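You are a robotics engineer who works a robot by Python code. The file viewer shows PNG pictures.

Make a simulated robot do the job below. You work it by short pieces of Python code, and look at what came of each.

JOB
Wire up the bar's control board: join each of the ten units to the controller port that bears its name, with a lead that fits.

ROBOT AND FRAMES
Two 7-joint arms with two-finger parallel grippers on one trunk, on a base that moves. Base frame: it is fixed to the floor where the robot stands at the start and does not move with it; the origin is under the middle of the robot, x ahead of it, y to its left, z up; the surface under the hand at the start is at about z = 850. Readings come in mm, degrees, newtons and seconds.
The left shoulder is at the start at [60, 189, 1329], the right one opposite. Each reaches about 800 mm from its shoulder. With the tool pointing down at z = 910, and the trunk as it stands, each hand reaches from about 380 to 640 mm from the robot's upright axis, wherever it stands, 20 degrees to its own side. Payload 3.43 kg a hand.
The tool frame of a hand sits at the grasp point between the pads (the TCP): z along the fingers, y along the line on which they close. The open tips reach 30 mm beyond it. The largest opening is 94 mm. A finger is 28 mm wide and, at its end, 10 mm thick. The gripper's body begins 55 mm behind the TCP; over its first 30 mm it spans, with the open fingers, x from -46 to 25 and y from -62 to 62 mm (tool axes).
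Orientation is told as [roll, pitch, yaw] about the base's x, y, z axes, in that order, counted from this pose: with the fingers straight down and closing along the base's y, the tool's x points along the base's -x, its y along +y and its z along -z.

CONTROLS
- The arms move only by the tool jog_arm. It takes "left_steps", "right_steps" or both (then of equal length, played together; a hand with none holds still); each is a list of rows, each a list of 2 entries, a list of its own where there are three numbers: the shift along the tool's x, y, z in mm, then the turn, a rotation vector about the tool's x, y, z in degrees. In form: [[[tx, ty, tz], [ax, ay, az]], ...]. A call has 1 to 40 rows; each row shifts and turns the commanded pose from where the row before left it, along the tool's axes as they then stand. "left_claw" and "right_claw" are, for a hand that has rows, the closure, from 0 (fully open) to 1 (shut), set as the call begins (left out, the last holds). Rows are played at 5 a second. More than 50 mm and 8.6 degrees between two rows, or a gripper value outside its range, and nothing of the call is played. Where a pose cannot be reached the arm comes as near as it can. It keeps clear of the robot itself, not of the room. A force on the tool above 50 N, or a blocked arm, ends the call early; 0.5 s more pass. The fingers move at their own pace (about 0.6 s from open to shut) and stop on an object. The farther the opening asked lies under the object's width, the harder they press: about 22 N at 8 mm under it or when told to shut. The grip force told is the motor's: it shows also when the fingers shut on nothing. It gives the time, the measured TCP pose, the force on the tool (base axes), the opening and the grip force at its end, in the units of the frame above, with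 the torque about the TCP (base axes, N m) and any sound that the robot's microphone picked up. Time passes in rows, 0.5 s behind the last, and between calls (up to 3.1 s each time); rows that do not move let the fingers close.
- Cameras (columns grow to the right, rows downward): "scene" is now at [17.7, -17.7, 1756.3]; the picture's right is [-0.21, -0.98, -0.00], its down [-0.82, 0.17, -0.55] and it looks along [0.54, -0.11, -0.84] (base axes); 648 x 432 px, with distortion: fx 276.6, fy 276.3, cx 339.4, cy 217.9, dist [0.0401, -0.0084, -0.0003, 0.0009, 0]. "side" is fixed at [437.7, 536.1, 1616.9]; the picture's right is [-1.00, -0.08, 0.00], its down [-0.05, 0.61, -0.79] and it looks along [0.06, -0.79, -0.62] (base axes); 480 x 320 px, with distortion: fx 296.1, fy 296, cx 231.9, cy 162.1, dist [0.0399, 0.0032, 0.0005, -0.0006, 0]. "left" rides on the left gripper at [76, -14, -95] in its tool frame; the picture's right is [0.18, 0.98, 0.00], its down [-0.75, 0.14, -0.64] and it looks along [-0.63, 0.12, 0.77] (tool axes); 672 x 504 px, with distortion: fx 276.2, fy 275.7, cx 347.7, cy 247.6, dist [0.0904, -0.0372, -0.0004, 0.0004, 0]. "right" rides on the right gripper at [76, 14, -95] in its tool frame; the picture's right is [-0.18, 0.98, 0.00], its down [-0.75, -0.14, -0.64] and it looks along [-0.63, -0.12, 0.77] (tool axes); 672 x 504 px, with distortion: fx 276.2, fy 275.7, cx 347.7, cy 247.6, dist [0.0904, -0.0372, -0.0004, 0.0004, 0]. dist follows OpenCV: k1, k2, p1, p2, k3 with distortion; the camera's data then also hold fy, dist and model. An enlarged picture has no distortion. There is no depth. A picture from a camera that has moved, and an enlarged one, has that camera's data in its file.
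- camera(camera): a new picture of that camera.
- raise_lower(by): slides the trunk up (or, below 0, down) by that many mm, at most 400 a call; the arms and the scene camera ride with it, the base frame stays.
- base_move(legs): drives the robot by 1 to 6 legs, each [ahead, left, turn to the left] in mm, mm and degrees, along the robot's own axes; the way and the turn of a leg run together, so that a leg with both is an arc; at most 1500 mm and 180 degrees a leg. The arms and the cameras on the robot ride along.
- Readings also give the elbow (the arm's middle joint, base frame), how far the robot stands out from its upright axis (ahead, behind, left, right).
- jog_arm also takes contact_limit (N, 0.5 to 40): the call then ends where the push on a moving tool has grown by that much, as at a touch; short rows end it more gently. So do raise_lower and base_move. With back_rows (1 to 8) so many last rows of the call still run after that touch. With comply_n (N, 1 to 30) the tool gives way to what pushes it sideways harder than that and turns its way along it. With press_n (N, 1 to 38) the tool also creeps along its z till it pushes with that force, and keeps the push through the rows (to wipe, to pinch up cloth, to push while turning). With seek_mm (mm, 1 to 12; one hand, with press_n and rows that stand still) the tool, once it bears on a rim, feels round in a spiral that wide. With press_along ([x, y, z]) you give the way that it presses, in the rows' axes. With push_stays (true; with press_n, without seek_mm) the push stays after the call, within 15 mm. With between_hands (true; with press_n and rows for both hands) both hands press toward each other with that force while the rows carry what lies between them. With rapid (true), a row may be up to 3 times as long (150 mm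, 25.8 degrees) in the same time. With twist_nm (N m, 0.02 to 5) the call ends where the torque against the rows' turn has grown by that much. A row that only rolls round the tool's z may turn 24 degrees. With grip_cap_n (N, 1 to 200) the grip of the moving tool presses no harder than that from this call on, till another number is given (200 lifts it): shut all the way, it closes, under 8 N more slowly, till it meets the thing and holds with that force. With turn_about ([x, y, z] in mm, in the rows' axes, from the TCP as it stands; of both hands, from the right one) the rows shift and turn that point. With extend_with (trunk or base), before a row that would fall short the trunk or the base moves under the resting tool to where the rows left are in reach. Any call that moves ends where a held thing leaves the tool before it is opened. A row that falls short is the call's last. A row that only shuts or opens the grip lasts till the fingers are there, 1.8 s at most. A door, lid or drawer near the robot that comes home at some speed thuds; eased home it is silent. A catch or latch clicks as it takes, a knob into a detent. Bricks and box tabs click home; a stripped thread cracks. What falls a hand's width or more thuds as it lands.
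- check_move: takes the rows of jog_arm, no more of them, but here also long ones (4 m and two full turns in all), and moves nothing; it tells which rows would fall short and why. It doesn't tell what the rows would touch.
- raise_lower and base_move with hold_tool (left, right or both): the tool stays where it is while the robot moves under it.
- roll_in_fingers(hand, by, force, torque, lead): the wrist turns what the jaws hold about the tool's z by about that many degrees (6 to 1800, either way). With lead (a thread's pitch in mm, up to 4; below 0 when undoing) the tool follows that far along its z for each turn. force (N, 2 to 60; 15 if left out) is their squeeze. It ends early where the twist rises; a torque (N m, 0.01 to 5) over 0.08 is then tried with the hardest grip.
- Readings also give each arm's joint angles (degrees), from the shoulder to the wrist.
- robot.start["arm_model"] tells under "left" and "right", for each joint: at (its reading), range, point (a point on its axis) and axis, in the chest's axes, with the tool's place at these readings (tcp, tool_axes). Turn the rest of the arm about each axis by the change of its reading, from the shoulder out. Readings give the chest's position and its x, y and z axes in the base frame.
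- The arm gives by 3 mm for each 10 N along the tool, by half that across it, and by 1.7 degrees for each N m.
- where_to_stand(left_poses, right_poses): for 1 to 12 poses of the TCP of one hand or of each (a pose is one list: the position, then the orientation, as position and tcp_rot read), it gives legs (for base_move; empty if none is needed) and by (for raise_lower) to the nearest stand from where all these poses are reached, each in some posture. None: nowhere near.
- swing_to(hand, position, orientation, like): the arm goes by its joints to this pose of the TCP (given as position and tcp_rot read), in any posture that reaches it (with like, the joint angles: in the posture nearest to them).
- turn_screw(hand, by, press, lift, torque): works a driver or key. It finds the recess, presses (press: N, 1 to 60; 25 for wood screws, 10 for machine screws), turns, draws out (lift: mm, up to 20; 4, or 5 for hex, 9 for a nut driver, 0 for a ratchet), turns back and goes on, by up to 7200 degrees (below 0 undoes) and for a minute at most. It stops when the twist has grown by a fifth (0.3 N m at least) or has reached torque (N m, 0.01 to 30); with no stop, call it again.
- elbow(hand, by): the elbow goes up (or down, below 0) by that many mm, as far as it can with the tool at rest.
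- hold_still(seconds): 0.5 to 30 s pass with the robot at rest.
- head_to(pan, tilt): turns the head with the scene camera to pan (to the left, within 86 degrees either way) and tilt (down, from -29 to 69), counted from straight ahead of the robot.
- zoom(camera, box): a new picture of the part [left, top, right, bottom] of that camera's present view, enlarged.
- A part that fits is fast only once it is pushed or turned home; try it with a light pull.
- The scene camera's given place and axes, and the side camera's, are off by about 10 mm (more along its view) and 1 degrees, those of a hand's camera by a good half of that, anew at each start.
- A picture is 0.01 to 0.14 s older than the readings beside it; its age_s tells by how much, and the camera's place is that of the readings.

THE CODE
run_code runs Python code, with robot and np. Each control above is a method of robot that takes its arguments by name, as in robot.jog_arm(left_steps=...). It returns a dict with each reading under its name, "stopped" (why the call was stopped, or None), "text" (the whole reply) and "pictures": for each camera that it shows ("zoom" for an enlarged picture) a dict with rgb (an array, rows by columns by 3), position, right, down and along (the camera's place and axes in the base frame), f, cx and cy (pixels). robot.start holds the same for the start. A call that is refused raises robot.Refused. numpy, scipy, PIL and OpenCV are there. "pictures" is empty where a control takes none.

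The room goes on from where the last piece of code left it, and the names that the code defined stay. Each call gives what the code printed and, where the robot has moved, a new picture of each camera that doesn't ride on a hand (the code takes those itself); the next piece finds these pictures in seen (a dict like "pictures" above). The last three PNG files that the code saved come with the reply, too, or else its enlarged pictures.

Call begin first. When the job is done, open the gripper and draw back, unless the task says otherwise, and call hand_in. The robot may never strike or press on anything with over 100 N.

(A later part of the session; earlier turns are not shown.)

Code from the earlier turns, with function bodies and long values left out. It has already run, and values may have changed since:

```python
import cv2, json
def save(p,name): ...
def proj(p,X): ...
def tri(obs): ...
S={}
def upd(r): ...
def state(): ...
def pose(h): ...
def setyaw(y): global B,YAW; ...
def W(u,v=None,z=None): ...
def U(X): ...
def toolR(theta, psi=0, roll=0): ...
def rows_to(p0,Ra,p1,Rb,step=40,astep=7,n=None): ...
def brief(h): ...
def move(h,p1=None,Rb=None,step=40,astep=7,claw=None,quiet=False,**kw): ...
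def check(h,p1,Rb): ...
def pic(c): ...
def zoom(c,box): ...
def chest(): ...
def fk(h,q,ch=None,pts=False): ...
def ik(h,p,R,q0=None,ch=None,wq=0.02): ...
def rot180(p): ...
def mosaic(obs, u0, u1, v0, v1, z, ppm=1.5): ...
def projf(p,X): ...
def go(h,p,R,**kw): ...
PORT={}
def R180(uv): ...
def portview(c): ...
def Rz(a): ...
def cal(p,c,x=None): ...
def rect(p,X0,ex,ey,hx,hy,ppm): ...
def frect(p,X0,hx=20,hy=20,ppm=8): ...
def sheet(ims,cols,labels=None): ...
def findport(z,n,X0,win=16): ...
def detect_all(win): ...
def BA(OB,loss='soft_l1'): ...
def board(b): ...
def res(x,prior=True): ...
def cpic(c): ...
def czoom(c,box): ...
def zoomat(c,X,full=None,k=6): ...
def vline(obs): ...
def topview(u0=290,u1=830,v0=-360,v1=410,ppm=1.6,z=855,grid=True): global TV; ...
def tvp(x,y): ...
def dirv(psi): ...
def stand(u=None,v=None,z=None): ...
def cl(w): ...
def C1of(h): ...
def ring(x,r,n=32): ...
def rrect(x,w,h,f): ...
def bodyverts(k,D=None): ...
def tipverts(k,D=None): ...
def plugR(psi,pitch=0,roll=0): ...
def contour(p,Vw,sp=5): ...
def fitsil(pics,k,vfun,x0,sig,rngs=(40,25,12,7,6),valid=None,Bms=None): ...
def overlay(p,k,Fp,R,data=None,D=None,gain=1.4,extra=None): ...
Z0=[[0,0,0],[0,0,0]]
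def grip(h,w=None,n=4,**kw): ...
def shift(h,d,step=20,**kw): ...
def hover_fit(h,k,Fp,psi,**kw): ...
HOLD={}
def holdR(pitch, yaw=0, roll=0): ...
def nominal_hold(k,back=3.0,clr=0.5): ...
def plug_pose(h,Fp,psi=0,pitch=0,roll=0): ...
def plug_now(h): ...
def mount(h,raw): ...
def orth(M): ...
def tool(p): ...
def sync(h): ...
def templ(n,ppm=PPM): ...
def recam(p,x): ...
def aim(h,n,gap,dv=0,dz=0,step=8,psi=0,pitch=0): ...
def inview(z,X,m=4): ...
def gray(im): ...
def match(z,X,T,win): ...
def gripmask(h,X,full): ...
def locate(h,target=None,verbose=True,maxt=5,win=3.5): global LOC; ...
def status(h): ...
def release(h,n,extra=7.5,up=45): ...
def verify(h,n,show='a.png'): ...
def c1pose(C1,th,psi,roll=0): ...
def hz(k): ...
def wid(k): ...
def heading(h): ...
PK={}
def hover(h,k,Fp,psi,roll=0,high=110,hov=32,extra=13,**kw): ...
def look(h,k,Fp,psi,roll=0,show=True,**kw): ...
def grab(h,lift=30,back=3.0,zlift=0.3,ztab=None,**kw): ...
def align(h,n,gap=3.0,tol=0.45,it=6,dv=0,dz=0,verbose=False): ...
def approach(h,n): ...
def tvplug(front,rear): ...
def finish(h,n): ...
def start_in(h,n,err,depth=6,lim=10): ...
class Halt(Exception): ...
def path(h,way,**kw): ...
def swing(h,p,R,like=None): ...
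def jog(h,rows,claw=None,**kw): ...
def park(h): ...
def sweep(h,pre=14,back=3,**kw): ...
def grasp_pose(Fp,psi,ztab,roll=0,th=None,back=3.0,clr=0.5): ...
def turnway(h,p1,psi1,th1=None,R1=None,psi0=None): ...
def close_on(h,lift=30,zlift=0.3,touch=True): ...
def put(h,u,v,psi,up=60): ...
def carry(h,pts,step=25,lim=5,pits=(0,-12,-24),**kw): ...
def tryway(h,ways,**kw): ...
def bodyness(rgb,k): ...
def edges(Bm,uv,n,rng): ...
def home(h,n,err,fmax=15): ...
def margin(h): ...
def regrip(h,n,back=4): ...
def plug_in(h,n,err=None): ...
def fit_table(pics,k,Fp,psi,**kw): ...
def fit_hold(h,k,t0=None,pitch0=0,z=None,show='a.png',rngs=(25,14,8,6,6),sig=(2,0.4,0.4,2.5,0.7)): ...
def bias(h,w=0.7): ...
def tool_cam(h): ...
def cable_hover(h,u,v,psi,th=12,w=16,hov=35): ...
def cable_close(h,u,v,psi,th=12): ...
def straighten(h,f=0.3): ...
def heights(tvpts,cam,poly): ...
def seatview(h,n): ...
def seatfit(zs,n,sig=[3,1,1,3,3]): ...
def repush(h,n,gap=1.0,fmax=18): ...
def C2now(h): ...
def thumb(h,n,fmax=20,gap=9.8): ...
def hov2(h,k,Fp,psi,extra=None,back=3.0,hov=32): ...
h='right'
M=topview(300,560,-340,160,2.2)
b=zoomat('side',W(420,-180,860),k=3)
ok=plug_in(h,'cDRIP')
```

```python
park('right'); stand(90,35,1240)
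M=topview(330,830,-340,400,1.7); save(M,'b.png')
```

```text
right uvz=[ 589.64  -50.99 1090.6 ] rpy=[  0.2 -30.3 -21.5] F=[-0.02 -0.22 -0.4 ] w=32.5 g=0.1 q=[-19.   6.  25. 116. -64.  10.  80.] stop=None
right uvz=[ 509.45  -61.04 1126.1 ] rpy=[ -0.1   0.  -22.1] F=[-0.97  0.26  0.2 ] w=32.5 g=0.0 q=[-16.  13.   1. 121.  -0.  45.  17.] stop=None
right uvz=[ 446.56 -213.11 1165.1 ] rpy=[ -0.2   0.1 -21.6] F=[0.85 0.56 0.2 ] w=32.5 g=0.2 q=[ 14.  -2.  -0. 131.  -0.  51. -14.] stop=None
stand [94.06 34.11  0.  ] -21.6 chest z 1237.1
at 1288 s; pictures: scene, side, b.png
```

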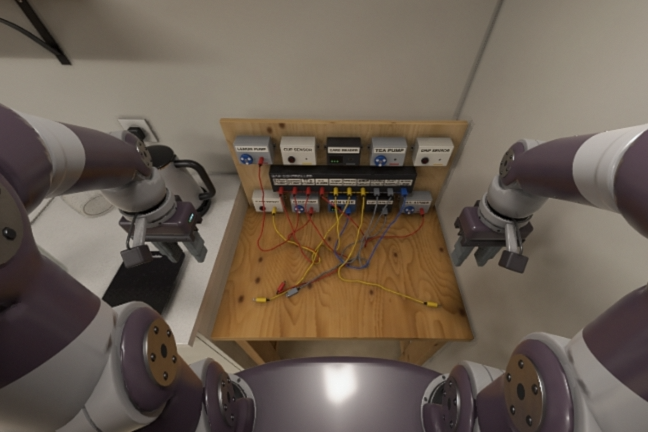

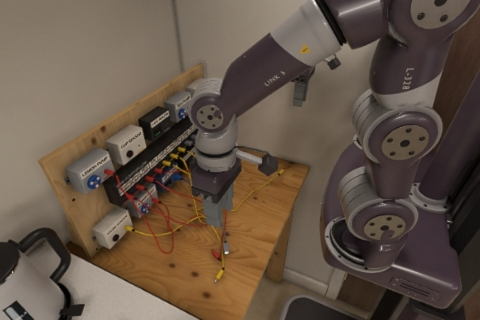

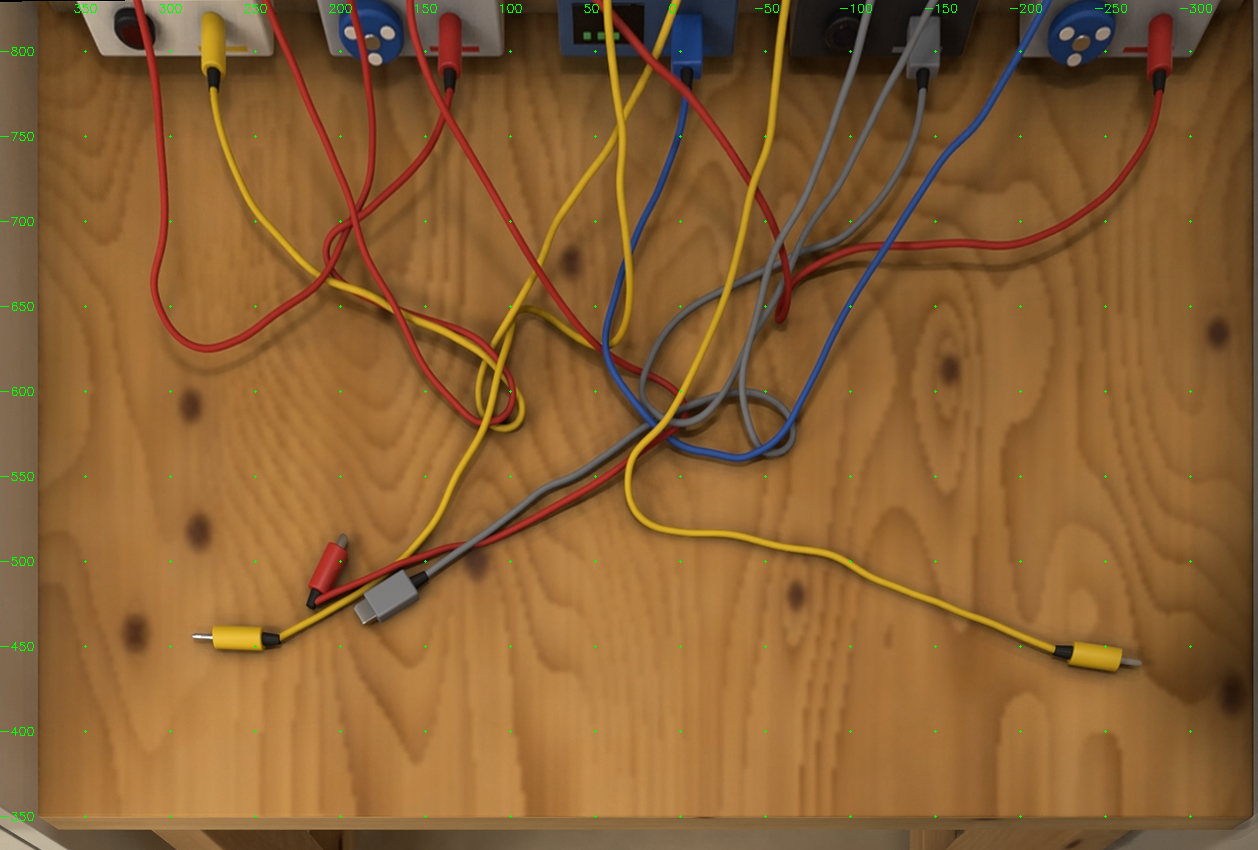

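```python
Fp,psi=tvplug((1121,660),(1072,653)); print(U(Fp),psi)
h='right'; hov2(h,'yel',Fp,psi)
```

```text
[ 441.76 -259.41  855.  ] -98.13010235415607
right uvz=[ 444.67 -230.23  914.4 ] rpy=[  -0.1  -27.  -119.7] F=[-0.28  0.97 -0.1 ] w=26.2 g=0.0 q=[ -3.  25.  61.  85. -62.  30. 162.] stop=None
fit [ 441.1  -258.56    0.08  -99.21   -0.37] {'n': 94, 'tot': 96, 'inl': 78, 'med': 0.42466411051863057}
[ 441.1  -258.56  856.46] -99.2103239858834 elbow [ 379.49 -143.3  1359.2 ]
at 1293 s; pictures: scene, side, a.png
```

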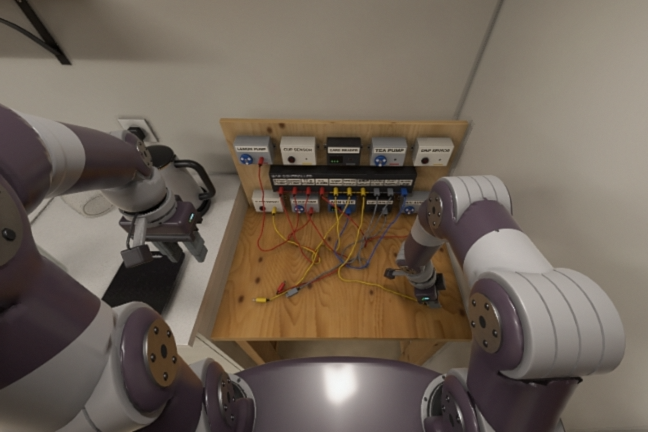

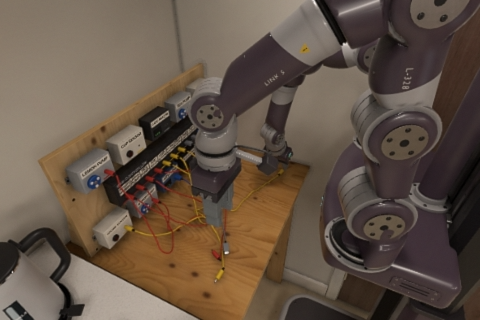

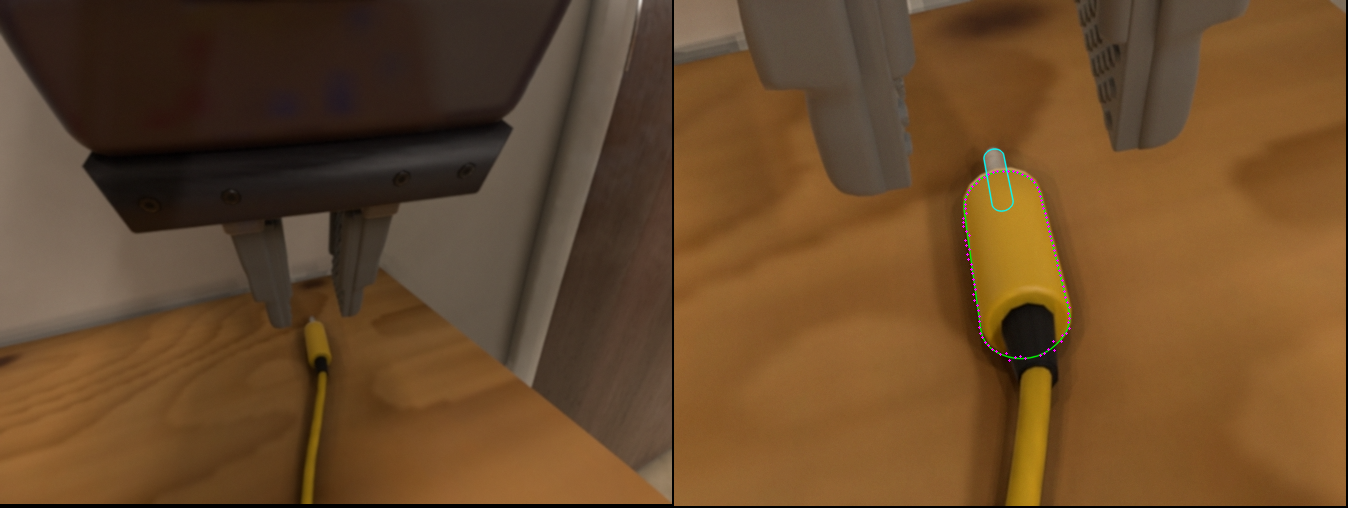

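```python
ok=grab(h,back=3); print(ok)
```

```text
fit [ 439.66 -257.72    0.14  -99.15    0.11] {'n': 95, 'tot': 96, 'inl': 65, 'med': 0.9136827782699558}
  >> stopped in row 6 (right hand): touch
touch True [ 443.57 -231.83  849.49]
hold vs nominal (axial,lat,up) [-2.24  1.41  0.88] pitch,yaw,roll [0.69 0.58 0.  ] {'n': 144, 'tot': 144, 'inl': 97, 'med': 0.7946080158778583}
grip 11.9 21.6 [-0.5   0.45  0.2 ]
hold vs nominal (axial,lat,up) [-1.61 -0.51  1.11] pitch,yaw,roll [ 0.19 -0.29 -0.  ] {'n': 48, 'tot': 143, 'inl': 34, 'med': 0.5880510285653706}
True
at 1301 s; pictures: scene, side, a.png
```

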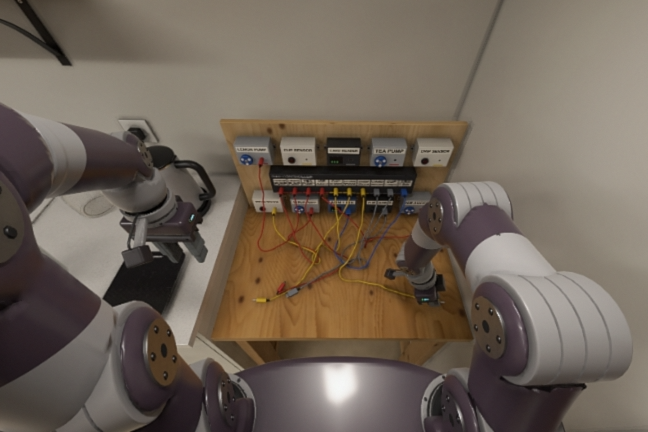

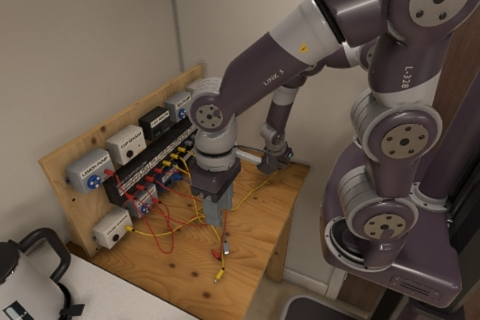

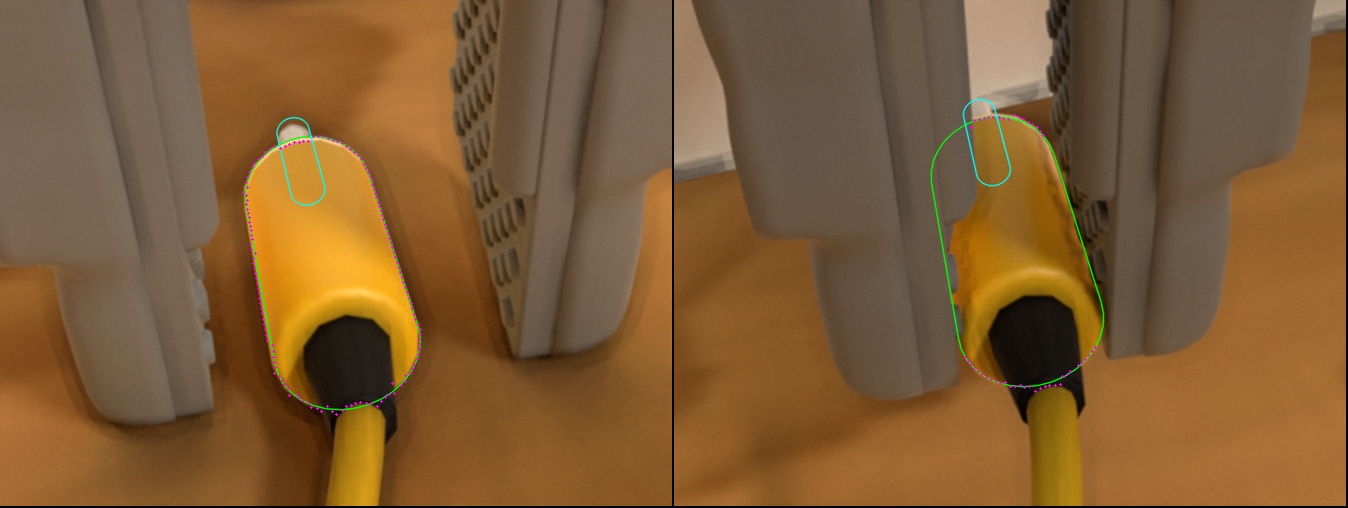

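```python
bias(h); straighten(h)
carry(h,[(480,-200,950,-60),(540,-170,1100,-5)],step=20)
stand(150,25,1240)
carry(h,[(660,-235,1122,0),(715,-267,1122,0)],step=12)
print('elbow',U(np.array(S['right_elbow'])), U(PORT['uDRIP']))
locate(h,'uDRIP'); b=zoomat('scene',W(650,-260,1200),k=2.5); save(sheet([rot180(LOC['full']),b['rgb']],2),'a.png')
```

```text
hold now [-1.16 -0.54  0.86] margin 1.8185936165588663
right uvz=[ 513.75 -168.08 1126.5 ] rpy=[  0.3 -26.6 -26.6] F=[ 0.3 -0.2 -0.3] w=11.8 g=22.2 q=[  1.  11.   8. 134. -83.   2.  87.] stop=None
stand [150.04  24.16   0.  ] -21.6 chest z 1240.7
right uvz=[ 687.2  -268.09 1149.5 ] rpy=[ -0.2 -27.  -21.6] F=[ 0.78  0.2  -1.  ] w=11.8 g=21.4 q=[ 15.  19.  19.  95.  18.  21. -30.] stop=None
elbow [ 380.52 -211.15 1494.  ] [ 781.27 -266.53 1119.45]
loc 133/133/170 rms 0.08 corr [-0.01 -0.06  0.01] [-0.9  -0.44  1.38] sd [0.09 0.04 0.05] | tip-port [-53.01  -1.08   2.35] ypr [-0.04  0.2  -0.15]
at 1322 s; pictures: scene, side, a.png
```

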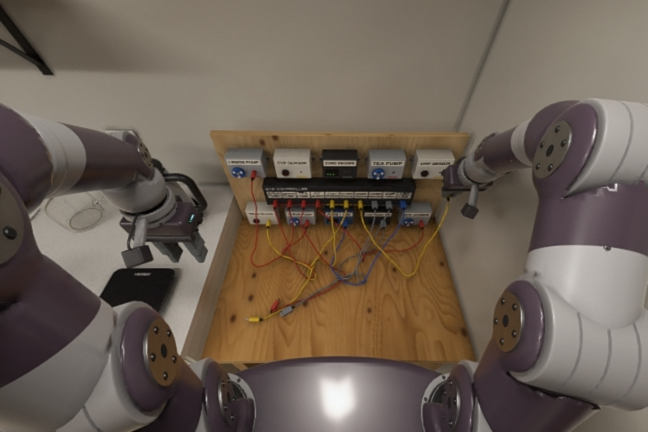

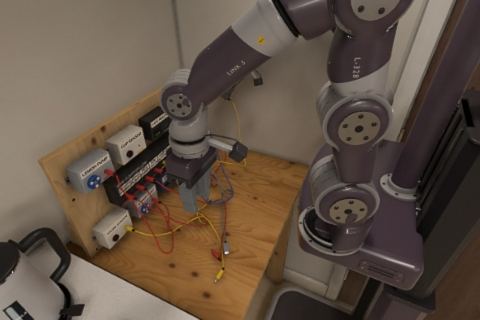

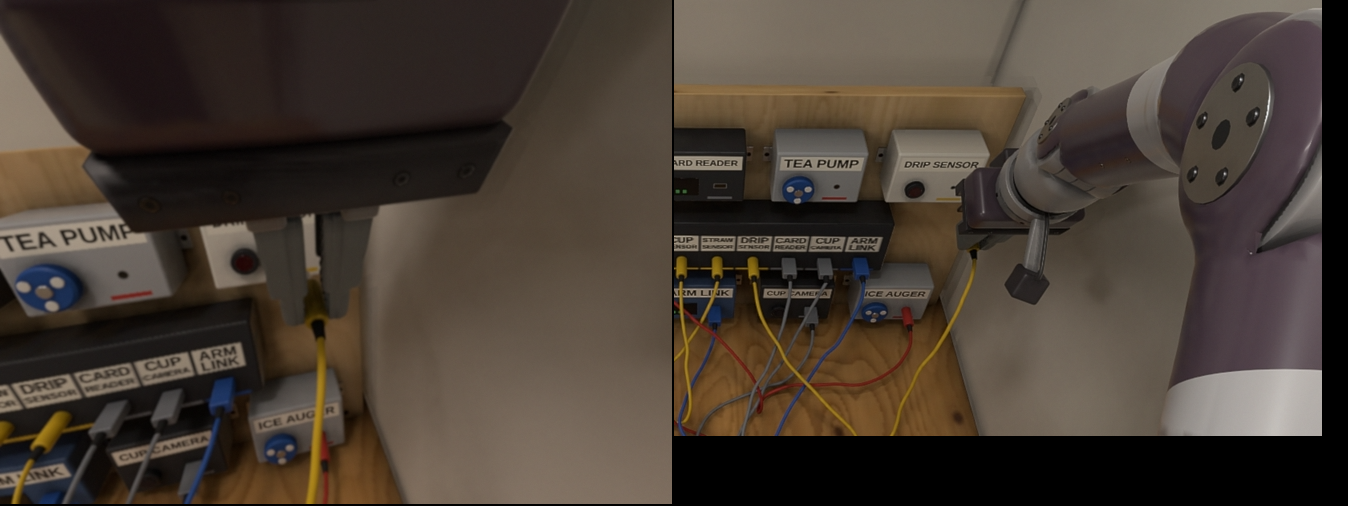

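```python
ok=plug_in(h,'uDRIP'); print(ok,'elbow',U(np.array(S['right_elbow'])))
```

```text
right uvz=[ 719.89 -266.35 1147.3 ] rpy=[  0.2 -26.8 -21.7] F=[-0.22  0.02 -0.4 ] w=11.8 g=21.7 q=[ 14.  26.  16.  88.  15.  25. -26.] stop=None
loc 123/123/152 rms 0.07 corr [ 0.01 -0.    0.02] [ 0.07 -0.43  0.05] sd [0.08 0.04 0.05] | tip-port [-20.13   0.29   1.72] ypr [-0.    0.    0.13]
aligned 1 n 96 sd [0.11 0.05 0.05] [-2.97  0.32 -0.08] [-0.02  0.02  0.15]
start [ 1.38  0.47 -1.31] F [-9.82  0.06 -2.6 ] stopped False n 95
NOT IN
False elbow [ 421.02 -215.76 1464.2 ]
at 1327 s; pictures: scene, side, a.png
```

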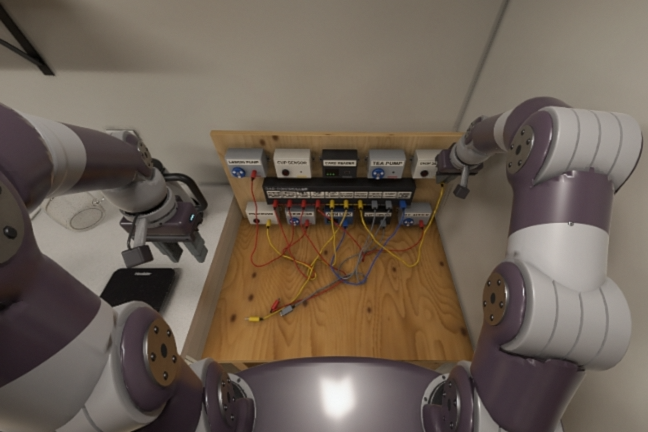

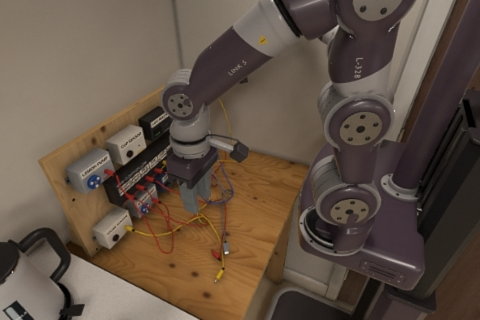

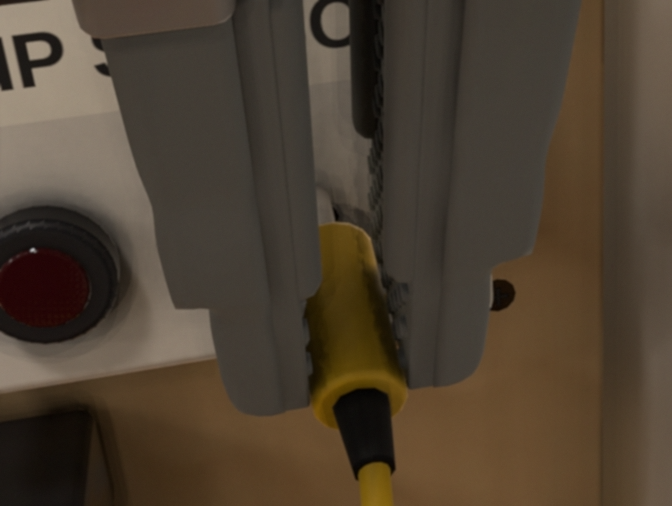

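```python
shift(h,W(-14,0,0),step=2); shift(h,W(-8,0,-14),step=4); jog(h,[Z0])
Hold_prev=dict(HOLD[h])
im=fit_hold(h,'yel',t0=HOLD[h]['t'].copy(),pitch0=5,show=None,rngs=(60,40,25,14,8,6,6),sig=(1.5,0.4,1.5,8,0.7))
locate(h,'uDRIP'); z=recam(zoomat(h,PORT['uDRIP'],k=6),LOC['x']); im2=np.clip(z['rgb']*1.6,0,255).astype(np.uint8).copy()
q=projf(z,np.array([PORT['uDRIP']+W(0,2.6*np.cos(a),2.6*np.sin(a)) for a in np.linspace(0,6.28,16)]))
for x,y in q: cv2.circle(im2,(int(round(x)),int(round(y))),1,(0,255,0),-1)
save(sheet([im,im2[::-1,::-1]],2),'a.png')
```

```text
hold vs nominal (axial,lat,up) [-1.17 -0.33  2.43] pitch,yaw,roll [16.06 -0.05 -0.  ] {'n': 45, 'tot': 160, 'inl': 37, 'med': 0.497339217275677}
loc 115/115/150 rms 0.07 corr [ 0.08 -0.   -0.04] [ 0.38 -0.68 -0.02] sd [0.08 0.05 0.05] | tip-port [-16.14   1.24  -8.38] ypr [-0.03 15.86  0.15]
at 1331 s; pictures: scene, side, a.png
```

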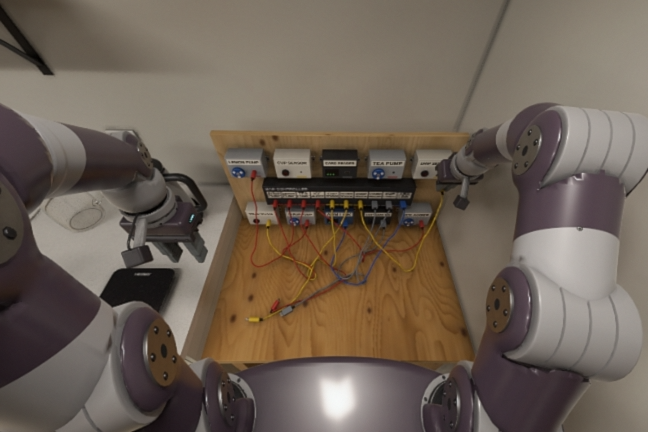

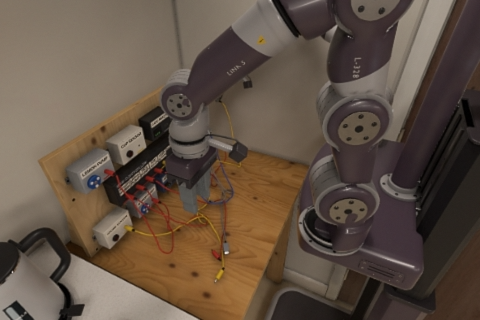

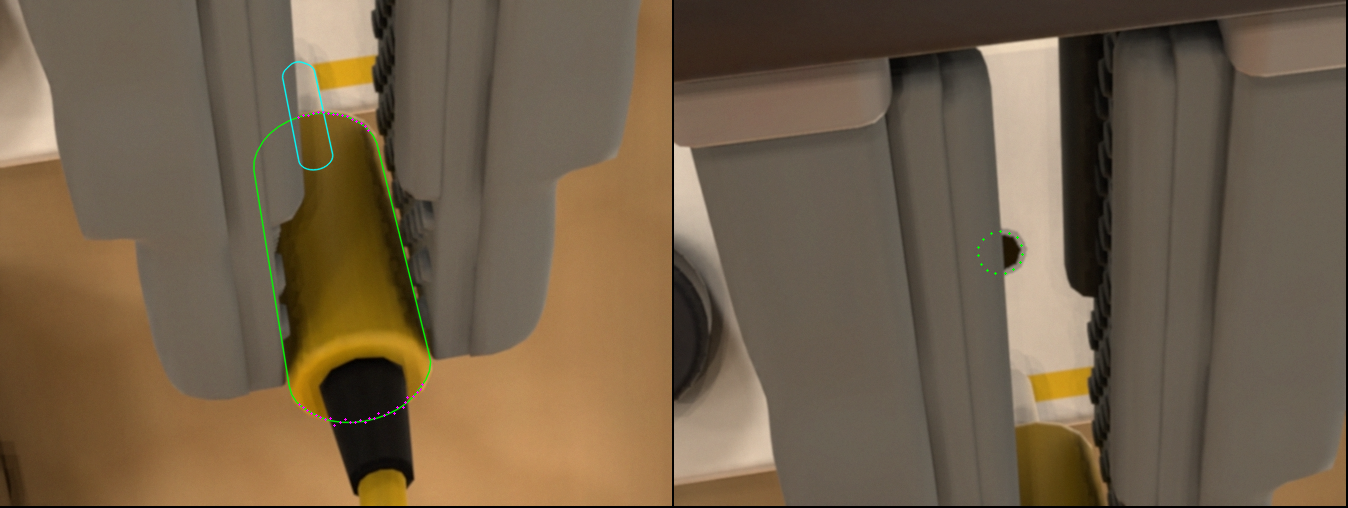

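```python
straighten(h)
p,R=pose(h); path(h,[(W(680,-250,1130),R)],step=12,contact_limit=5)
carry(h,[(620,-225,1020,-15),(590,-235,900,-40)],step=18,pits=(8,0,16))
F=put(h,590,-238,-40,up=55)
print(hover(h,'yel',F,-40,high=60))
```

```text
right uvz=[ 677.32 -248.46 1130.5 ] rpy=[  0.1 -26.8 -21.7] F=[-0.43  0.8  -0.1 ] w=11.8 g=22.3 q=[ 13.  18.  22.  98.  20.  17. -30.] stop=None
right uvz=[ 576.74 -222.29  930.7 ] rpy=[ -0.2 -11.  -61.6] F=[-0.26  0.11 -0.4 ] w=11.8 g=22.4 q=[  5.  21.  61.  79. -32.  12.  66.] stop=None
right uvz=[ 575.25 -225.03  901.4 ] rpy=[ -0.2 -11.  -61.6] F=[-0.46 -0.19 -0.6 ] w=11.8 g=22.1 q=[  6.  24.  66.  72. -36.  11.  70.] stop=None
  >> stopped in row 7 (right hand): touch
put at [ 589.86 -237.22  856.05]
right uvz=[ 570.37 -218.48  916.6 ] rpy=[  0.1 -27.1 -62.1] F=[-0.11  0.82 -0.5 ] w=25.9 g=0.0 q=[ -2.   3.  96.  60. -89.  18. 128.] stop=None
fit [ 586.17 -236.18    0.    -46.2    -0.3 ] {'n': 80, 'tot': 100, 'inl': 37, 'med': 1.5959666562021473}
(array([ 456.8 , -436.7 ,  856.38]), np.float64(-46.199955856334896))
at 1352 s; pictures: scene, side, a.png
```

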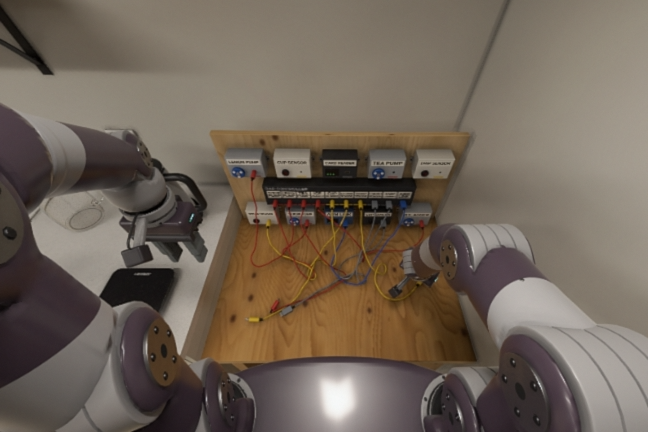

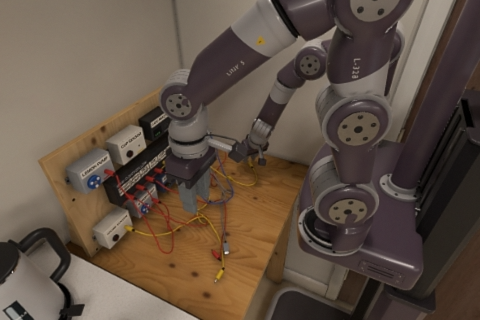

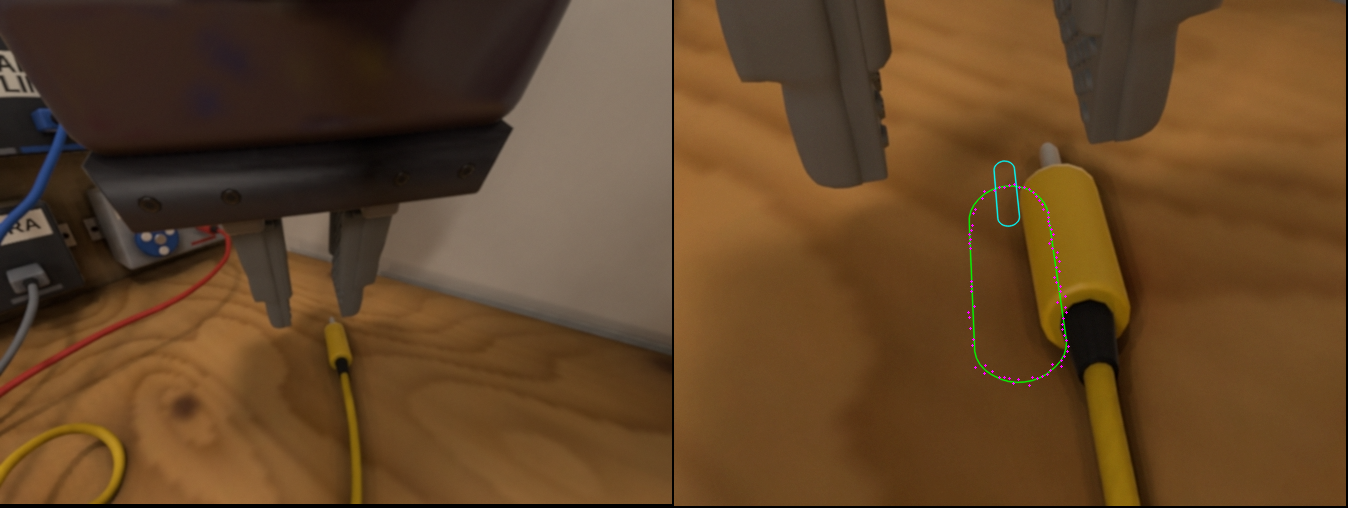

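```python
F2=PK[h]['F']+dirv(-136)*10+dirv(-46)*4
print(look(h,'yel',F2,-42)); print(U(PK[h]['F']))
```

```text
fit [ 582.37 -244.81   -0.03  -43.82    0.22] {'n': 94, 'tot': 97, 'inl': 85, 'med': 0.37740603832115427}
(array([ 450.07, -443.31,  856.35]), np.float64(-43.817265856477))
[ 582.37 -244.81  856.35]
at 1352 s; pictures: a.png
```

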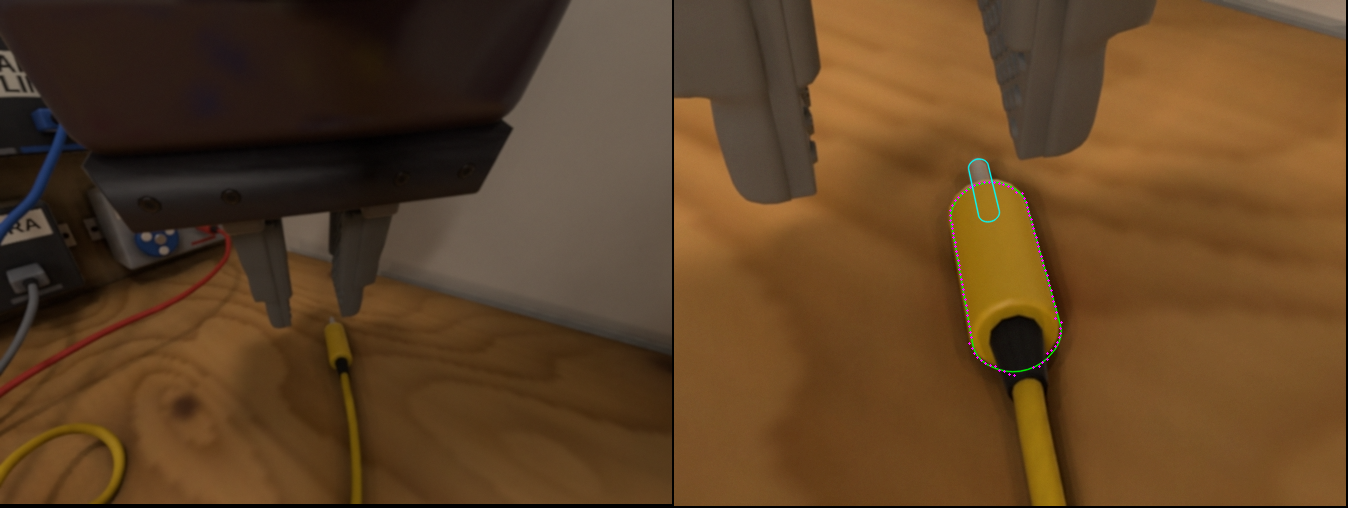

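```python
def refit(h,show='c.png'):
    H=HOLD[h]; k=H['k']; p0=H['x'][3]
    im=fit_hold(h,k,t0=H['t'].copy(),pitch0=p0,show=None,rngs=(40,25,14,8,6,6),sig=(1.0,0.4,0.5,5,0.7)); 
    if show: save(im,show)
    dp=HOLD[h]['x'][3]-p0
    if abs(dp)<2.5: HOLD[h]=H; print('hold unchanged',dp)
    else: straighten(h); print('hold changed',dp)
    return dp
ok=grab(h,back=3); print(ok)
if ok:
    bias(h); straighten(h)
    carry(h,[(600,-225,980,-20)],step=18); refit(h,None)
    carry(h,[(660,-245,1110,0),(715,-267,1122,0)],step=15); refit(h)
```

```text
fit [ 582.67 -244.91   -0.02  -43.72    0.13] {'n': 94, 'tot': 94, 'inl': 73, 'med': 0.43798049980569054}
  >> stopped in row 8 (right hand): touch
touch True [ 562.43 -226.01  849.32]
hold vs nominal (axial,lat,up) [-0.36 -1.11  0.93] pitch,yaw,roll [-0.91  0.06 -0.  ] {'n': 139, 'tot': 140, 'inl': 98, 'med': 0.6121254173877727}
grip 11.3 21.4 [-0.85 -0.02  2.  ]
hold vs nominal (axial,lat,up) [ 0.03 -0.13  1.01] pitch,yaw,roll [-2.66 -0.02  0.  ] {'n': 49, 'tot': 137, 'inl': 36, 'med': 0.6216328072478532}
True
hold now [ 0.35 -0.15  0.83] margin 3.626210514647065
right uvz=[ 570.52 -218.31 1006.2 ] rpy=[ -0.4 -29.4 -41.4] F=[-0.5  -0.09  0.9 ] w=11.6 g=22.5 q=[   4.  -13.   84.   85. -117.    9.  131.] stop=None
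hold vs nominal (axial,lat,up) [ 0.38 -0.18  0.87] pitch,yaw,roll [-2.32 -0.05 -0.  ] {'n': 46, 'tot': 137, 'inl': 36, 'med': 0.44267071905363625}
hold unchanged 0.34214917361575736
right uvz=[ 687.35 -267.39 1147.2 ] rpy=[  0.2 -29.5 -21.9] F=[ 0.22 -0.56  0.  ] w=11.6 g=22.0 q=[  15.   24.   10.  103. -153.  -16.  141.] stop=None
hold vs nominal (axial,lat,up) [ 0.48 -0.17  0.89] pitch,yaw,roll [-2.21 -0.06 -0.  ] {'n': 47, 'tot': 137, 'inl': 34, 'med': 0.5461940011997837}
hold unchanged 0.45103140588502066
at 1373 s; pictures: scene, side, a.png, c.png
```

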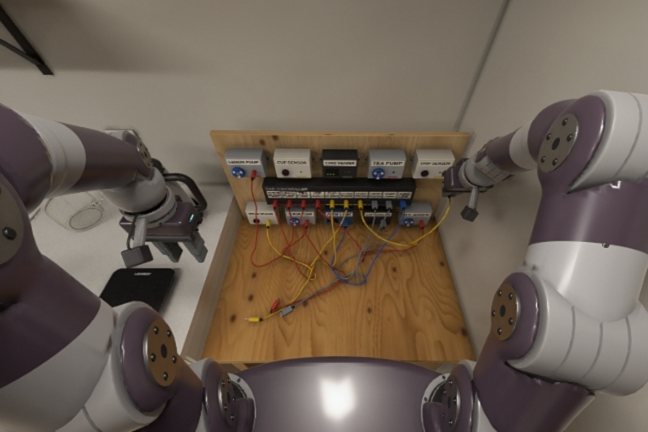

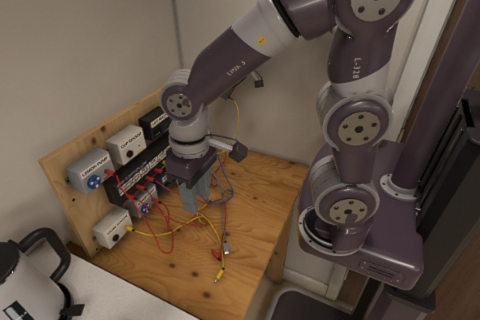

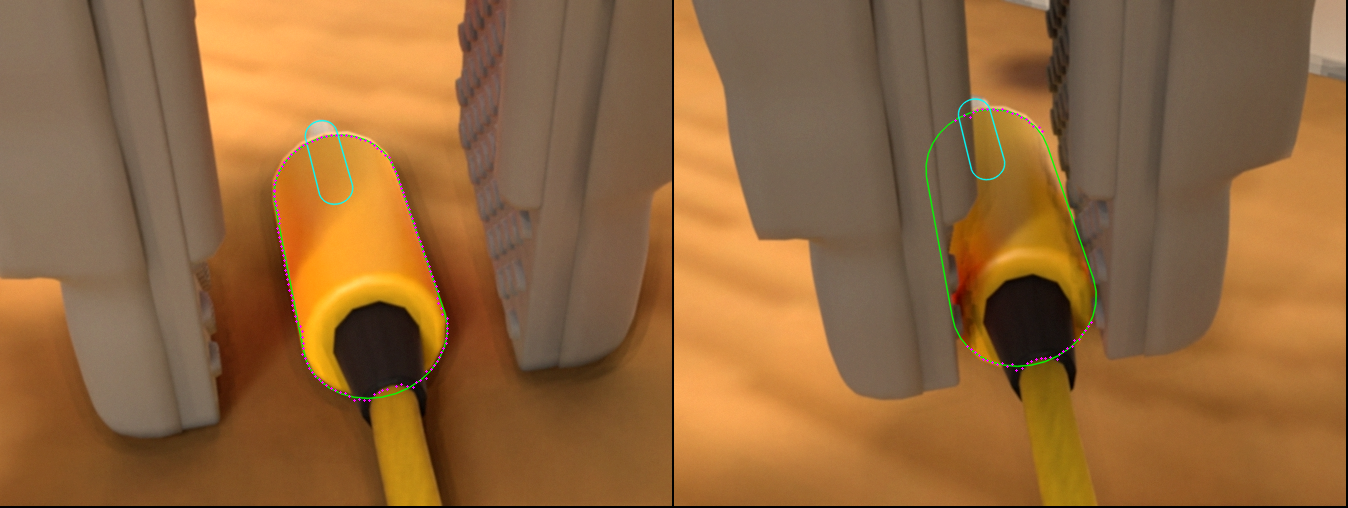

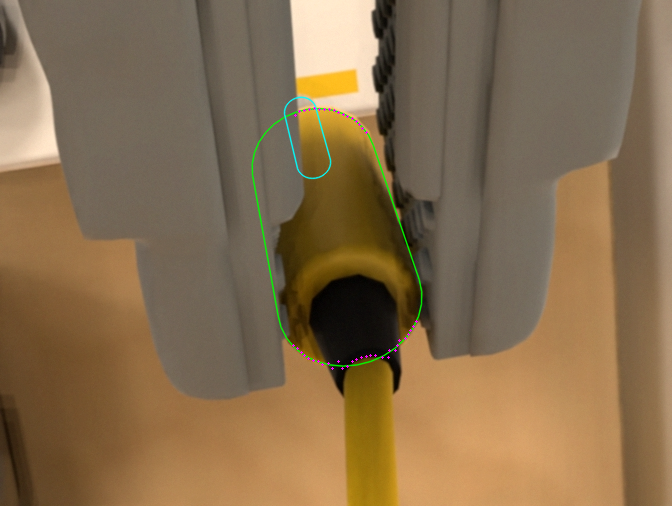

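```python
p1,R1=plug_pose(h,PORT['uDRIP']+W(5,0,0)); p0,Ra=pose(h)
t=robot.check_move(right_steps=rows_to(p0,Ra,p1,R1,4,3))['text']; print(t[:300])
if 'every row' in t:
    ok=plug_in(h,'uDRIP'); print(ok,'elbow',U(np.array(S['right_elbow'])),S['right_joint angles'])
```

```text
every row is in reach
right uvz=[ 719.12 -264.71 1144.3 ] rpy=[  0.1 -29.9 -21.9] F=[ 0.15 -0.37  0.3 ] w=11.6 g=22.4 q=[  14.   30.    7.   97. -158.  -18.  148.] stop=None
loc 107/107/132 rms 0.07 corr [-0.04  0.05  0.04] [ 0.41 -0.25 -0.96] sd [0.1  0.05 0.05] | tip-port [-17.67   0.55  -0.16] ypr [-0.26  0.26  0.1 ]
aligned 2 n 94 sd [0.11 0.05 0.05] [-3.17 -0.08  0.27] [ 0.23  0.18 -0.39]
start [3.04 0.2  0.05] F [-4.94  1.04  0.5 ] stopped False n 87
  push [6.31 0.24 0.12] F [-6.11  1.55 -0.3 ] snap False
  push [7.97 0.25 0.13] F [-11.98   0.06   1.2 ] snap False
  >> heard: snap
  push [12.    0.24  0.27] F [-10.86   2.66  -0.2 ] snap True
  push [12.07  0.3   0.25] F [-13.95   0.68   0.9 ] snap True
   F [-11.18   2.11  -0.3 ] T [0.03 0.36 0.04] w 11.6 stop False
   F [-0.96  1.34  0.  ] T [-0.    0.01 -0.04] w 18.6 stop False
seat uDRIP [-0.14 -0.02 -0.01  0.15 -0.19] {'n': 111, 'tot': 113, 'inl': 94, 'med': 0.5638843382276904}
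True elbow [ 380.47 -210.74 1504.1 ] [13.9, 26.2, 3.5, 96.0, -164.4, -26.2, 153.4]
at 1389 s; pictures: scene, side, a.png
```

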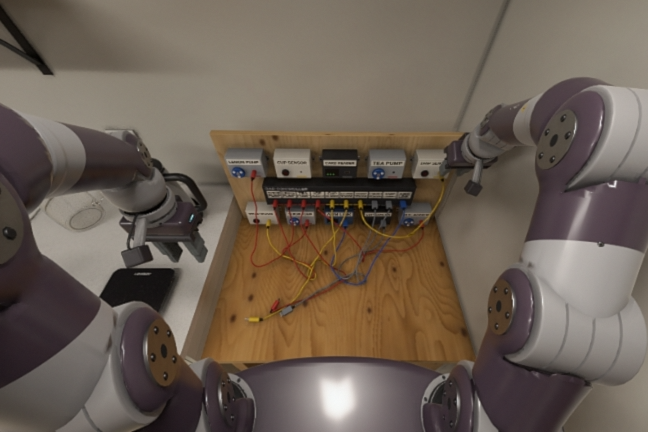

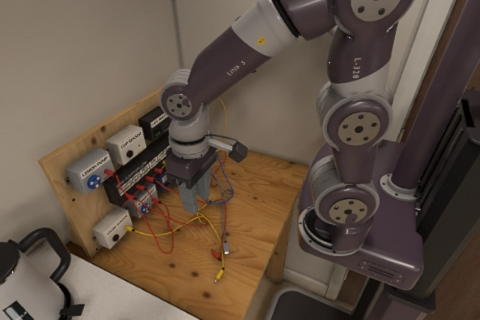

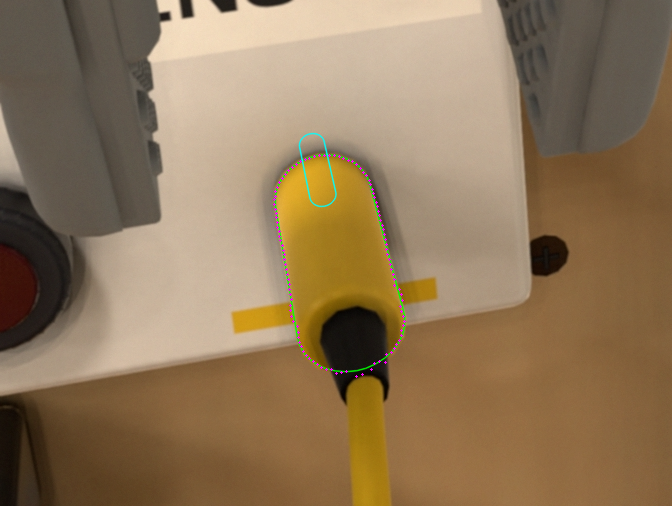

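```python
park('right'); stand(110,35,1240)
M=topview(400,720,-140,340,2.6); save(M,'b.png')
```

```text
no: right hand would fall short: row 4, 5, 6, 7, 8, 9, 10 (row 4: joint 5 at its end (1 is at the shoulder); short by 4.0 mm and 0.0 degrees; another post
  no: right hand would fall short: row 6, 7, 8, 9, 10 (row 6: joint 5 at its end (1 is at the shoulder); short by 17.0 mm and 1.0 degrees; another posture o
  no: right hand would fall short: row 3, 4, 5, 6, 7, 8, 9, 10 (row 3: joint 5 at its end (1 is at the shoulder); short by 5.0 mm and 1.0 degrees; another p
right uvz=[ 590.96  -59.94 1194.7 ] rpy=[  0.  -27.1   3.9] F=[ 0.11 -0.28  0.5 ] w=32.8 g=0.0 q=[ -12.    6.    8.  121. -162.  -20.  151.] stop=None
right uvz=[ 518.05  -61.27 1169.3 ] rpy=[ -0.1  -0.1 -22. ] F=[ 0.45 -0.04  0.4 ] w=32.8 g=0.1 q=[-19.  19. -10. 126.   0.  45.  19.] stop=None
right uvz=[ 458.96 -212.35 1205.7 ] rpy=[  0.6   0.1 -21.4] F=[ 0.65 -0.28 -0.5 ] w=32.8 g=0.1 q=[ 11.   4. -10. 136.   1.  50. -12.] stop=None
stand [110.69  31.81   0.  ] -22.3 chest z 1239.7
at 1399 s; pictures: scene, side, b.png
```

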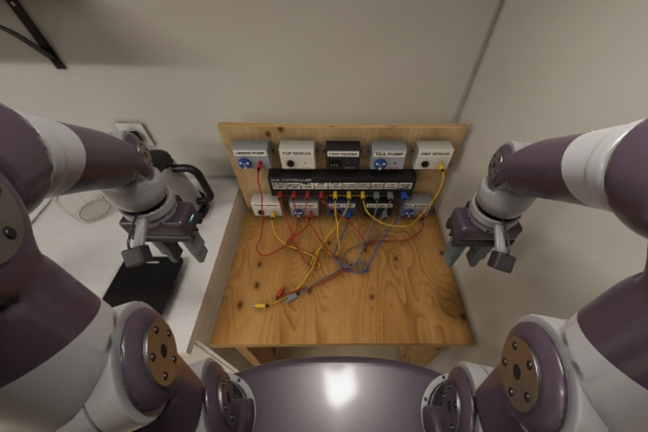

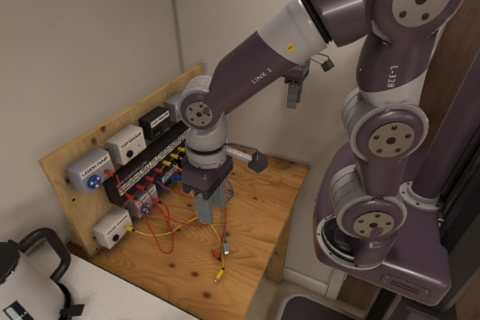

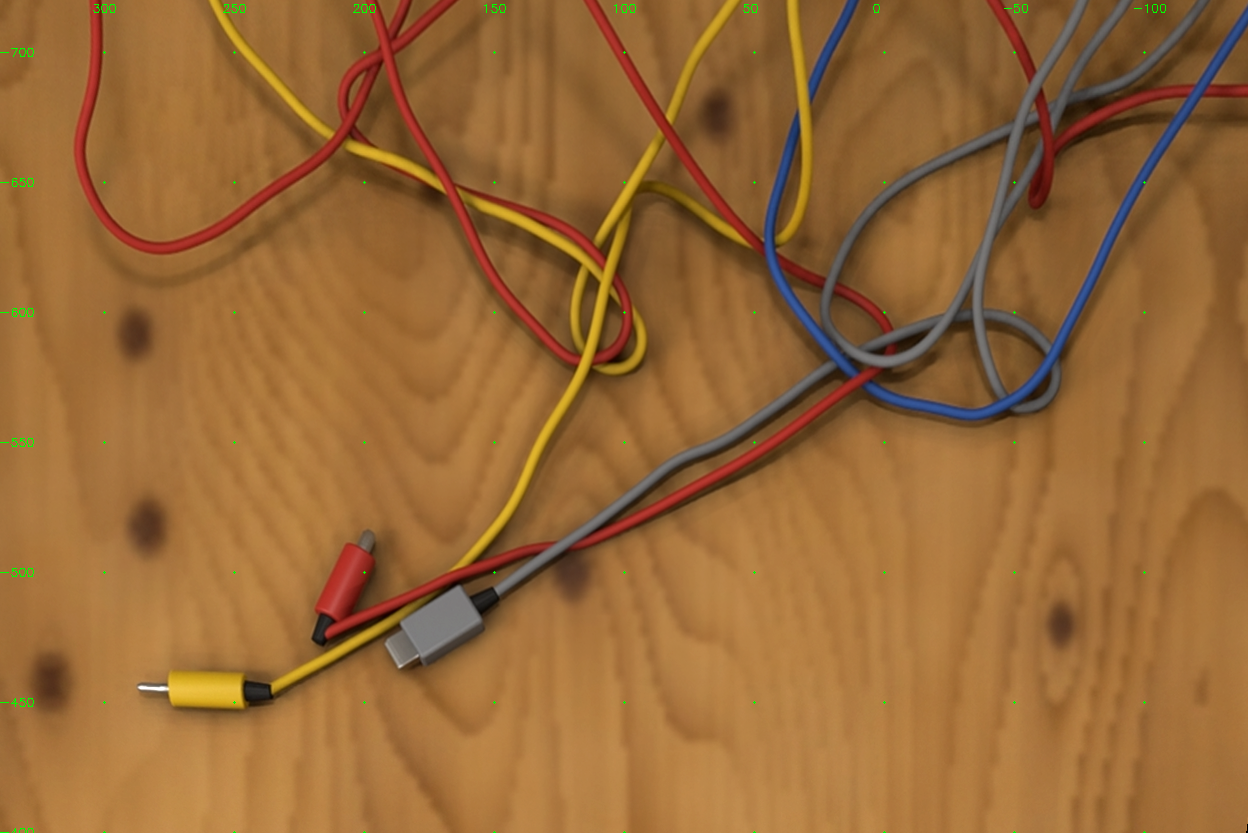

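```python
Fp,psi=tvplug((359,548),(332,612)); print(U(Fp),psi)
h='left'; TH=27; hov2(h,'red',Fp,psi,extra=9,back=-13)
```

```text
[509.23 201.92 855.  ] -22.873665190626756
left uvz=[500.35 204.19 913.1 ] rpy=[  0.1 -26.9 -44.7] F=[0.32 0.02 0.  ] w=22.0 g=0.1 q=[   4.   -2.   96.   73.  133.   16. -159.] stop=None
fit [506.46 201.01   0.08 -25.52  -0.7 ] {'n': 118, 'tot': 121, 'inl': 94, 'med': 0.39499258055046904}
[506.46 201.01 856.46] -25.519893160721107 elbow [ 319.54  233.65 1352.3 ]
at 1402 s; pictures: scene, side, a.png
```

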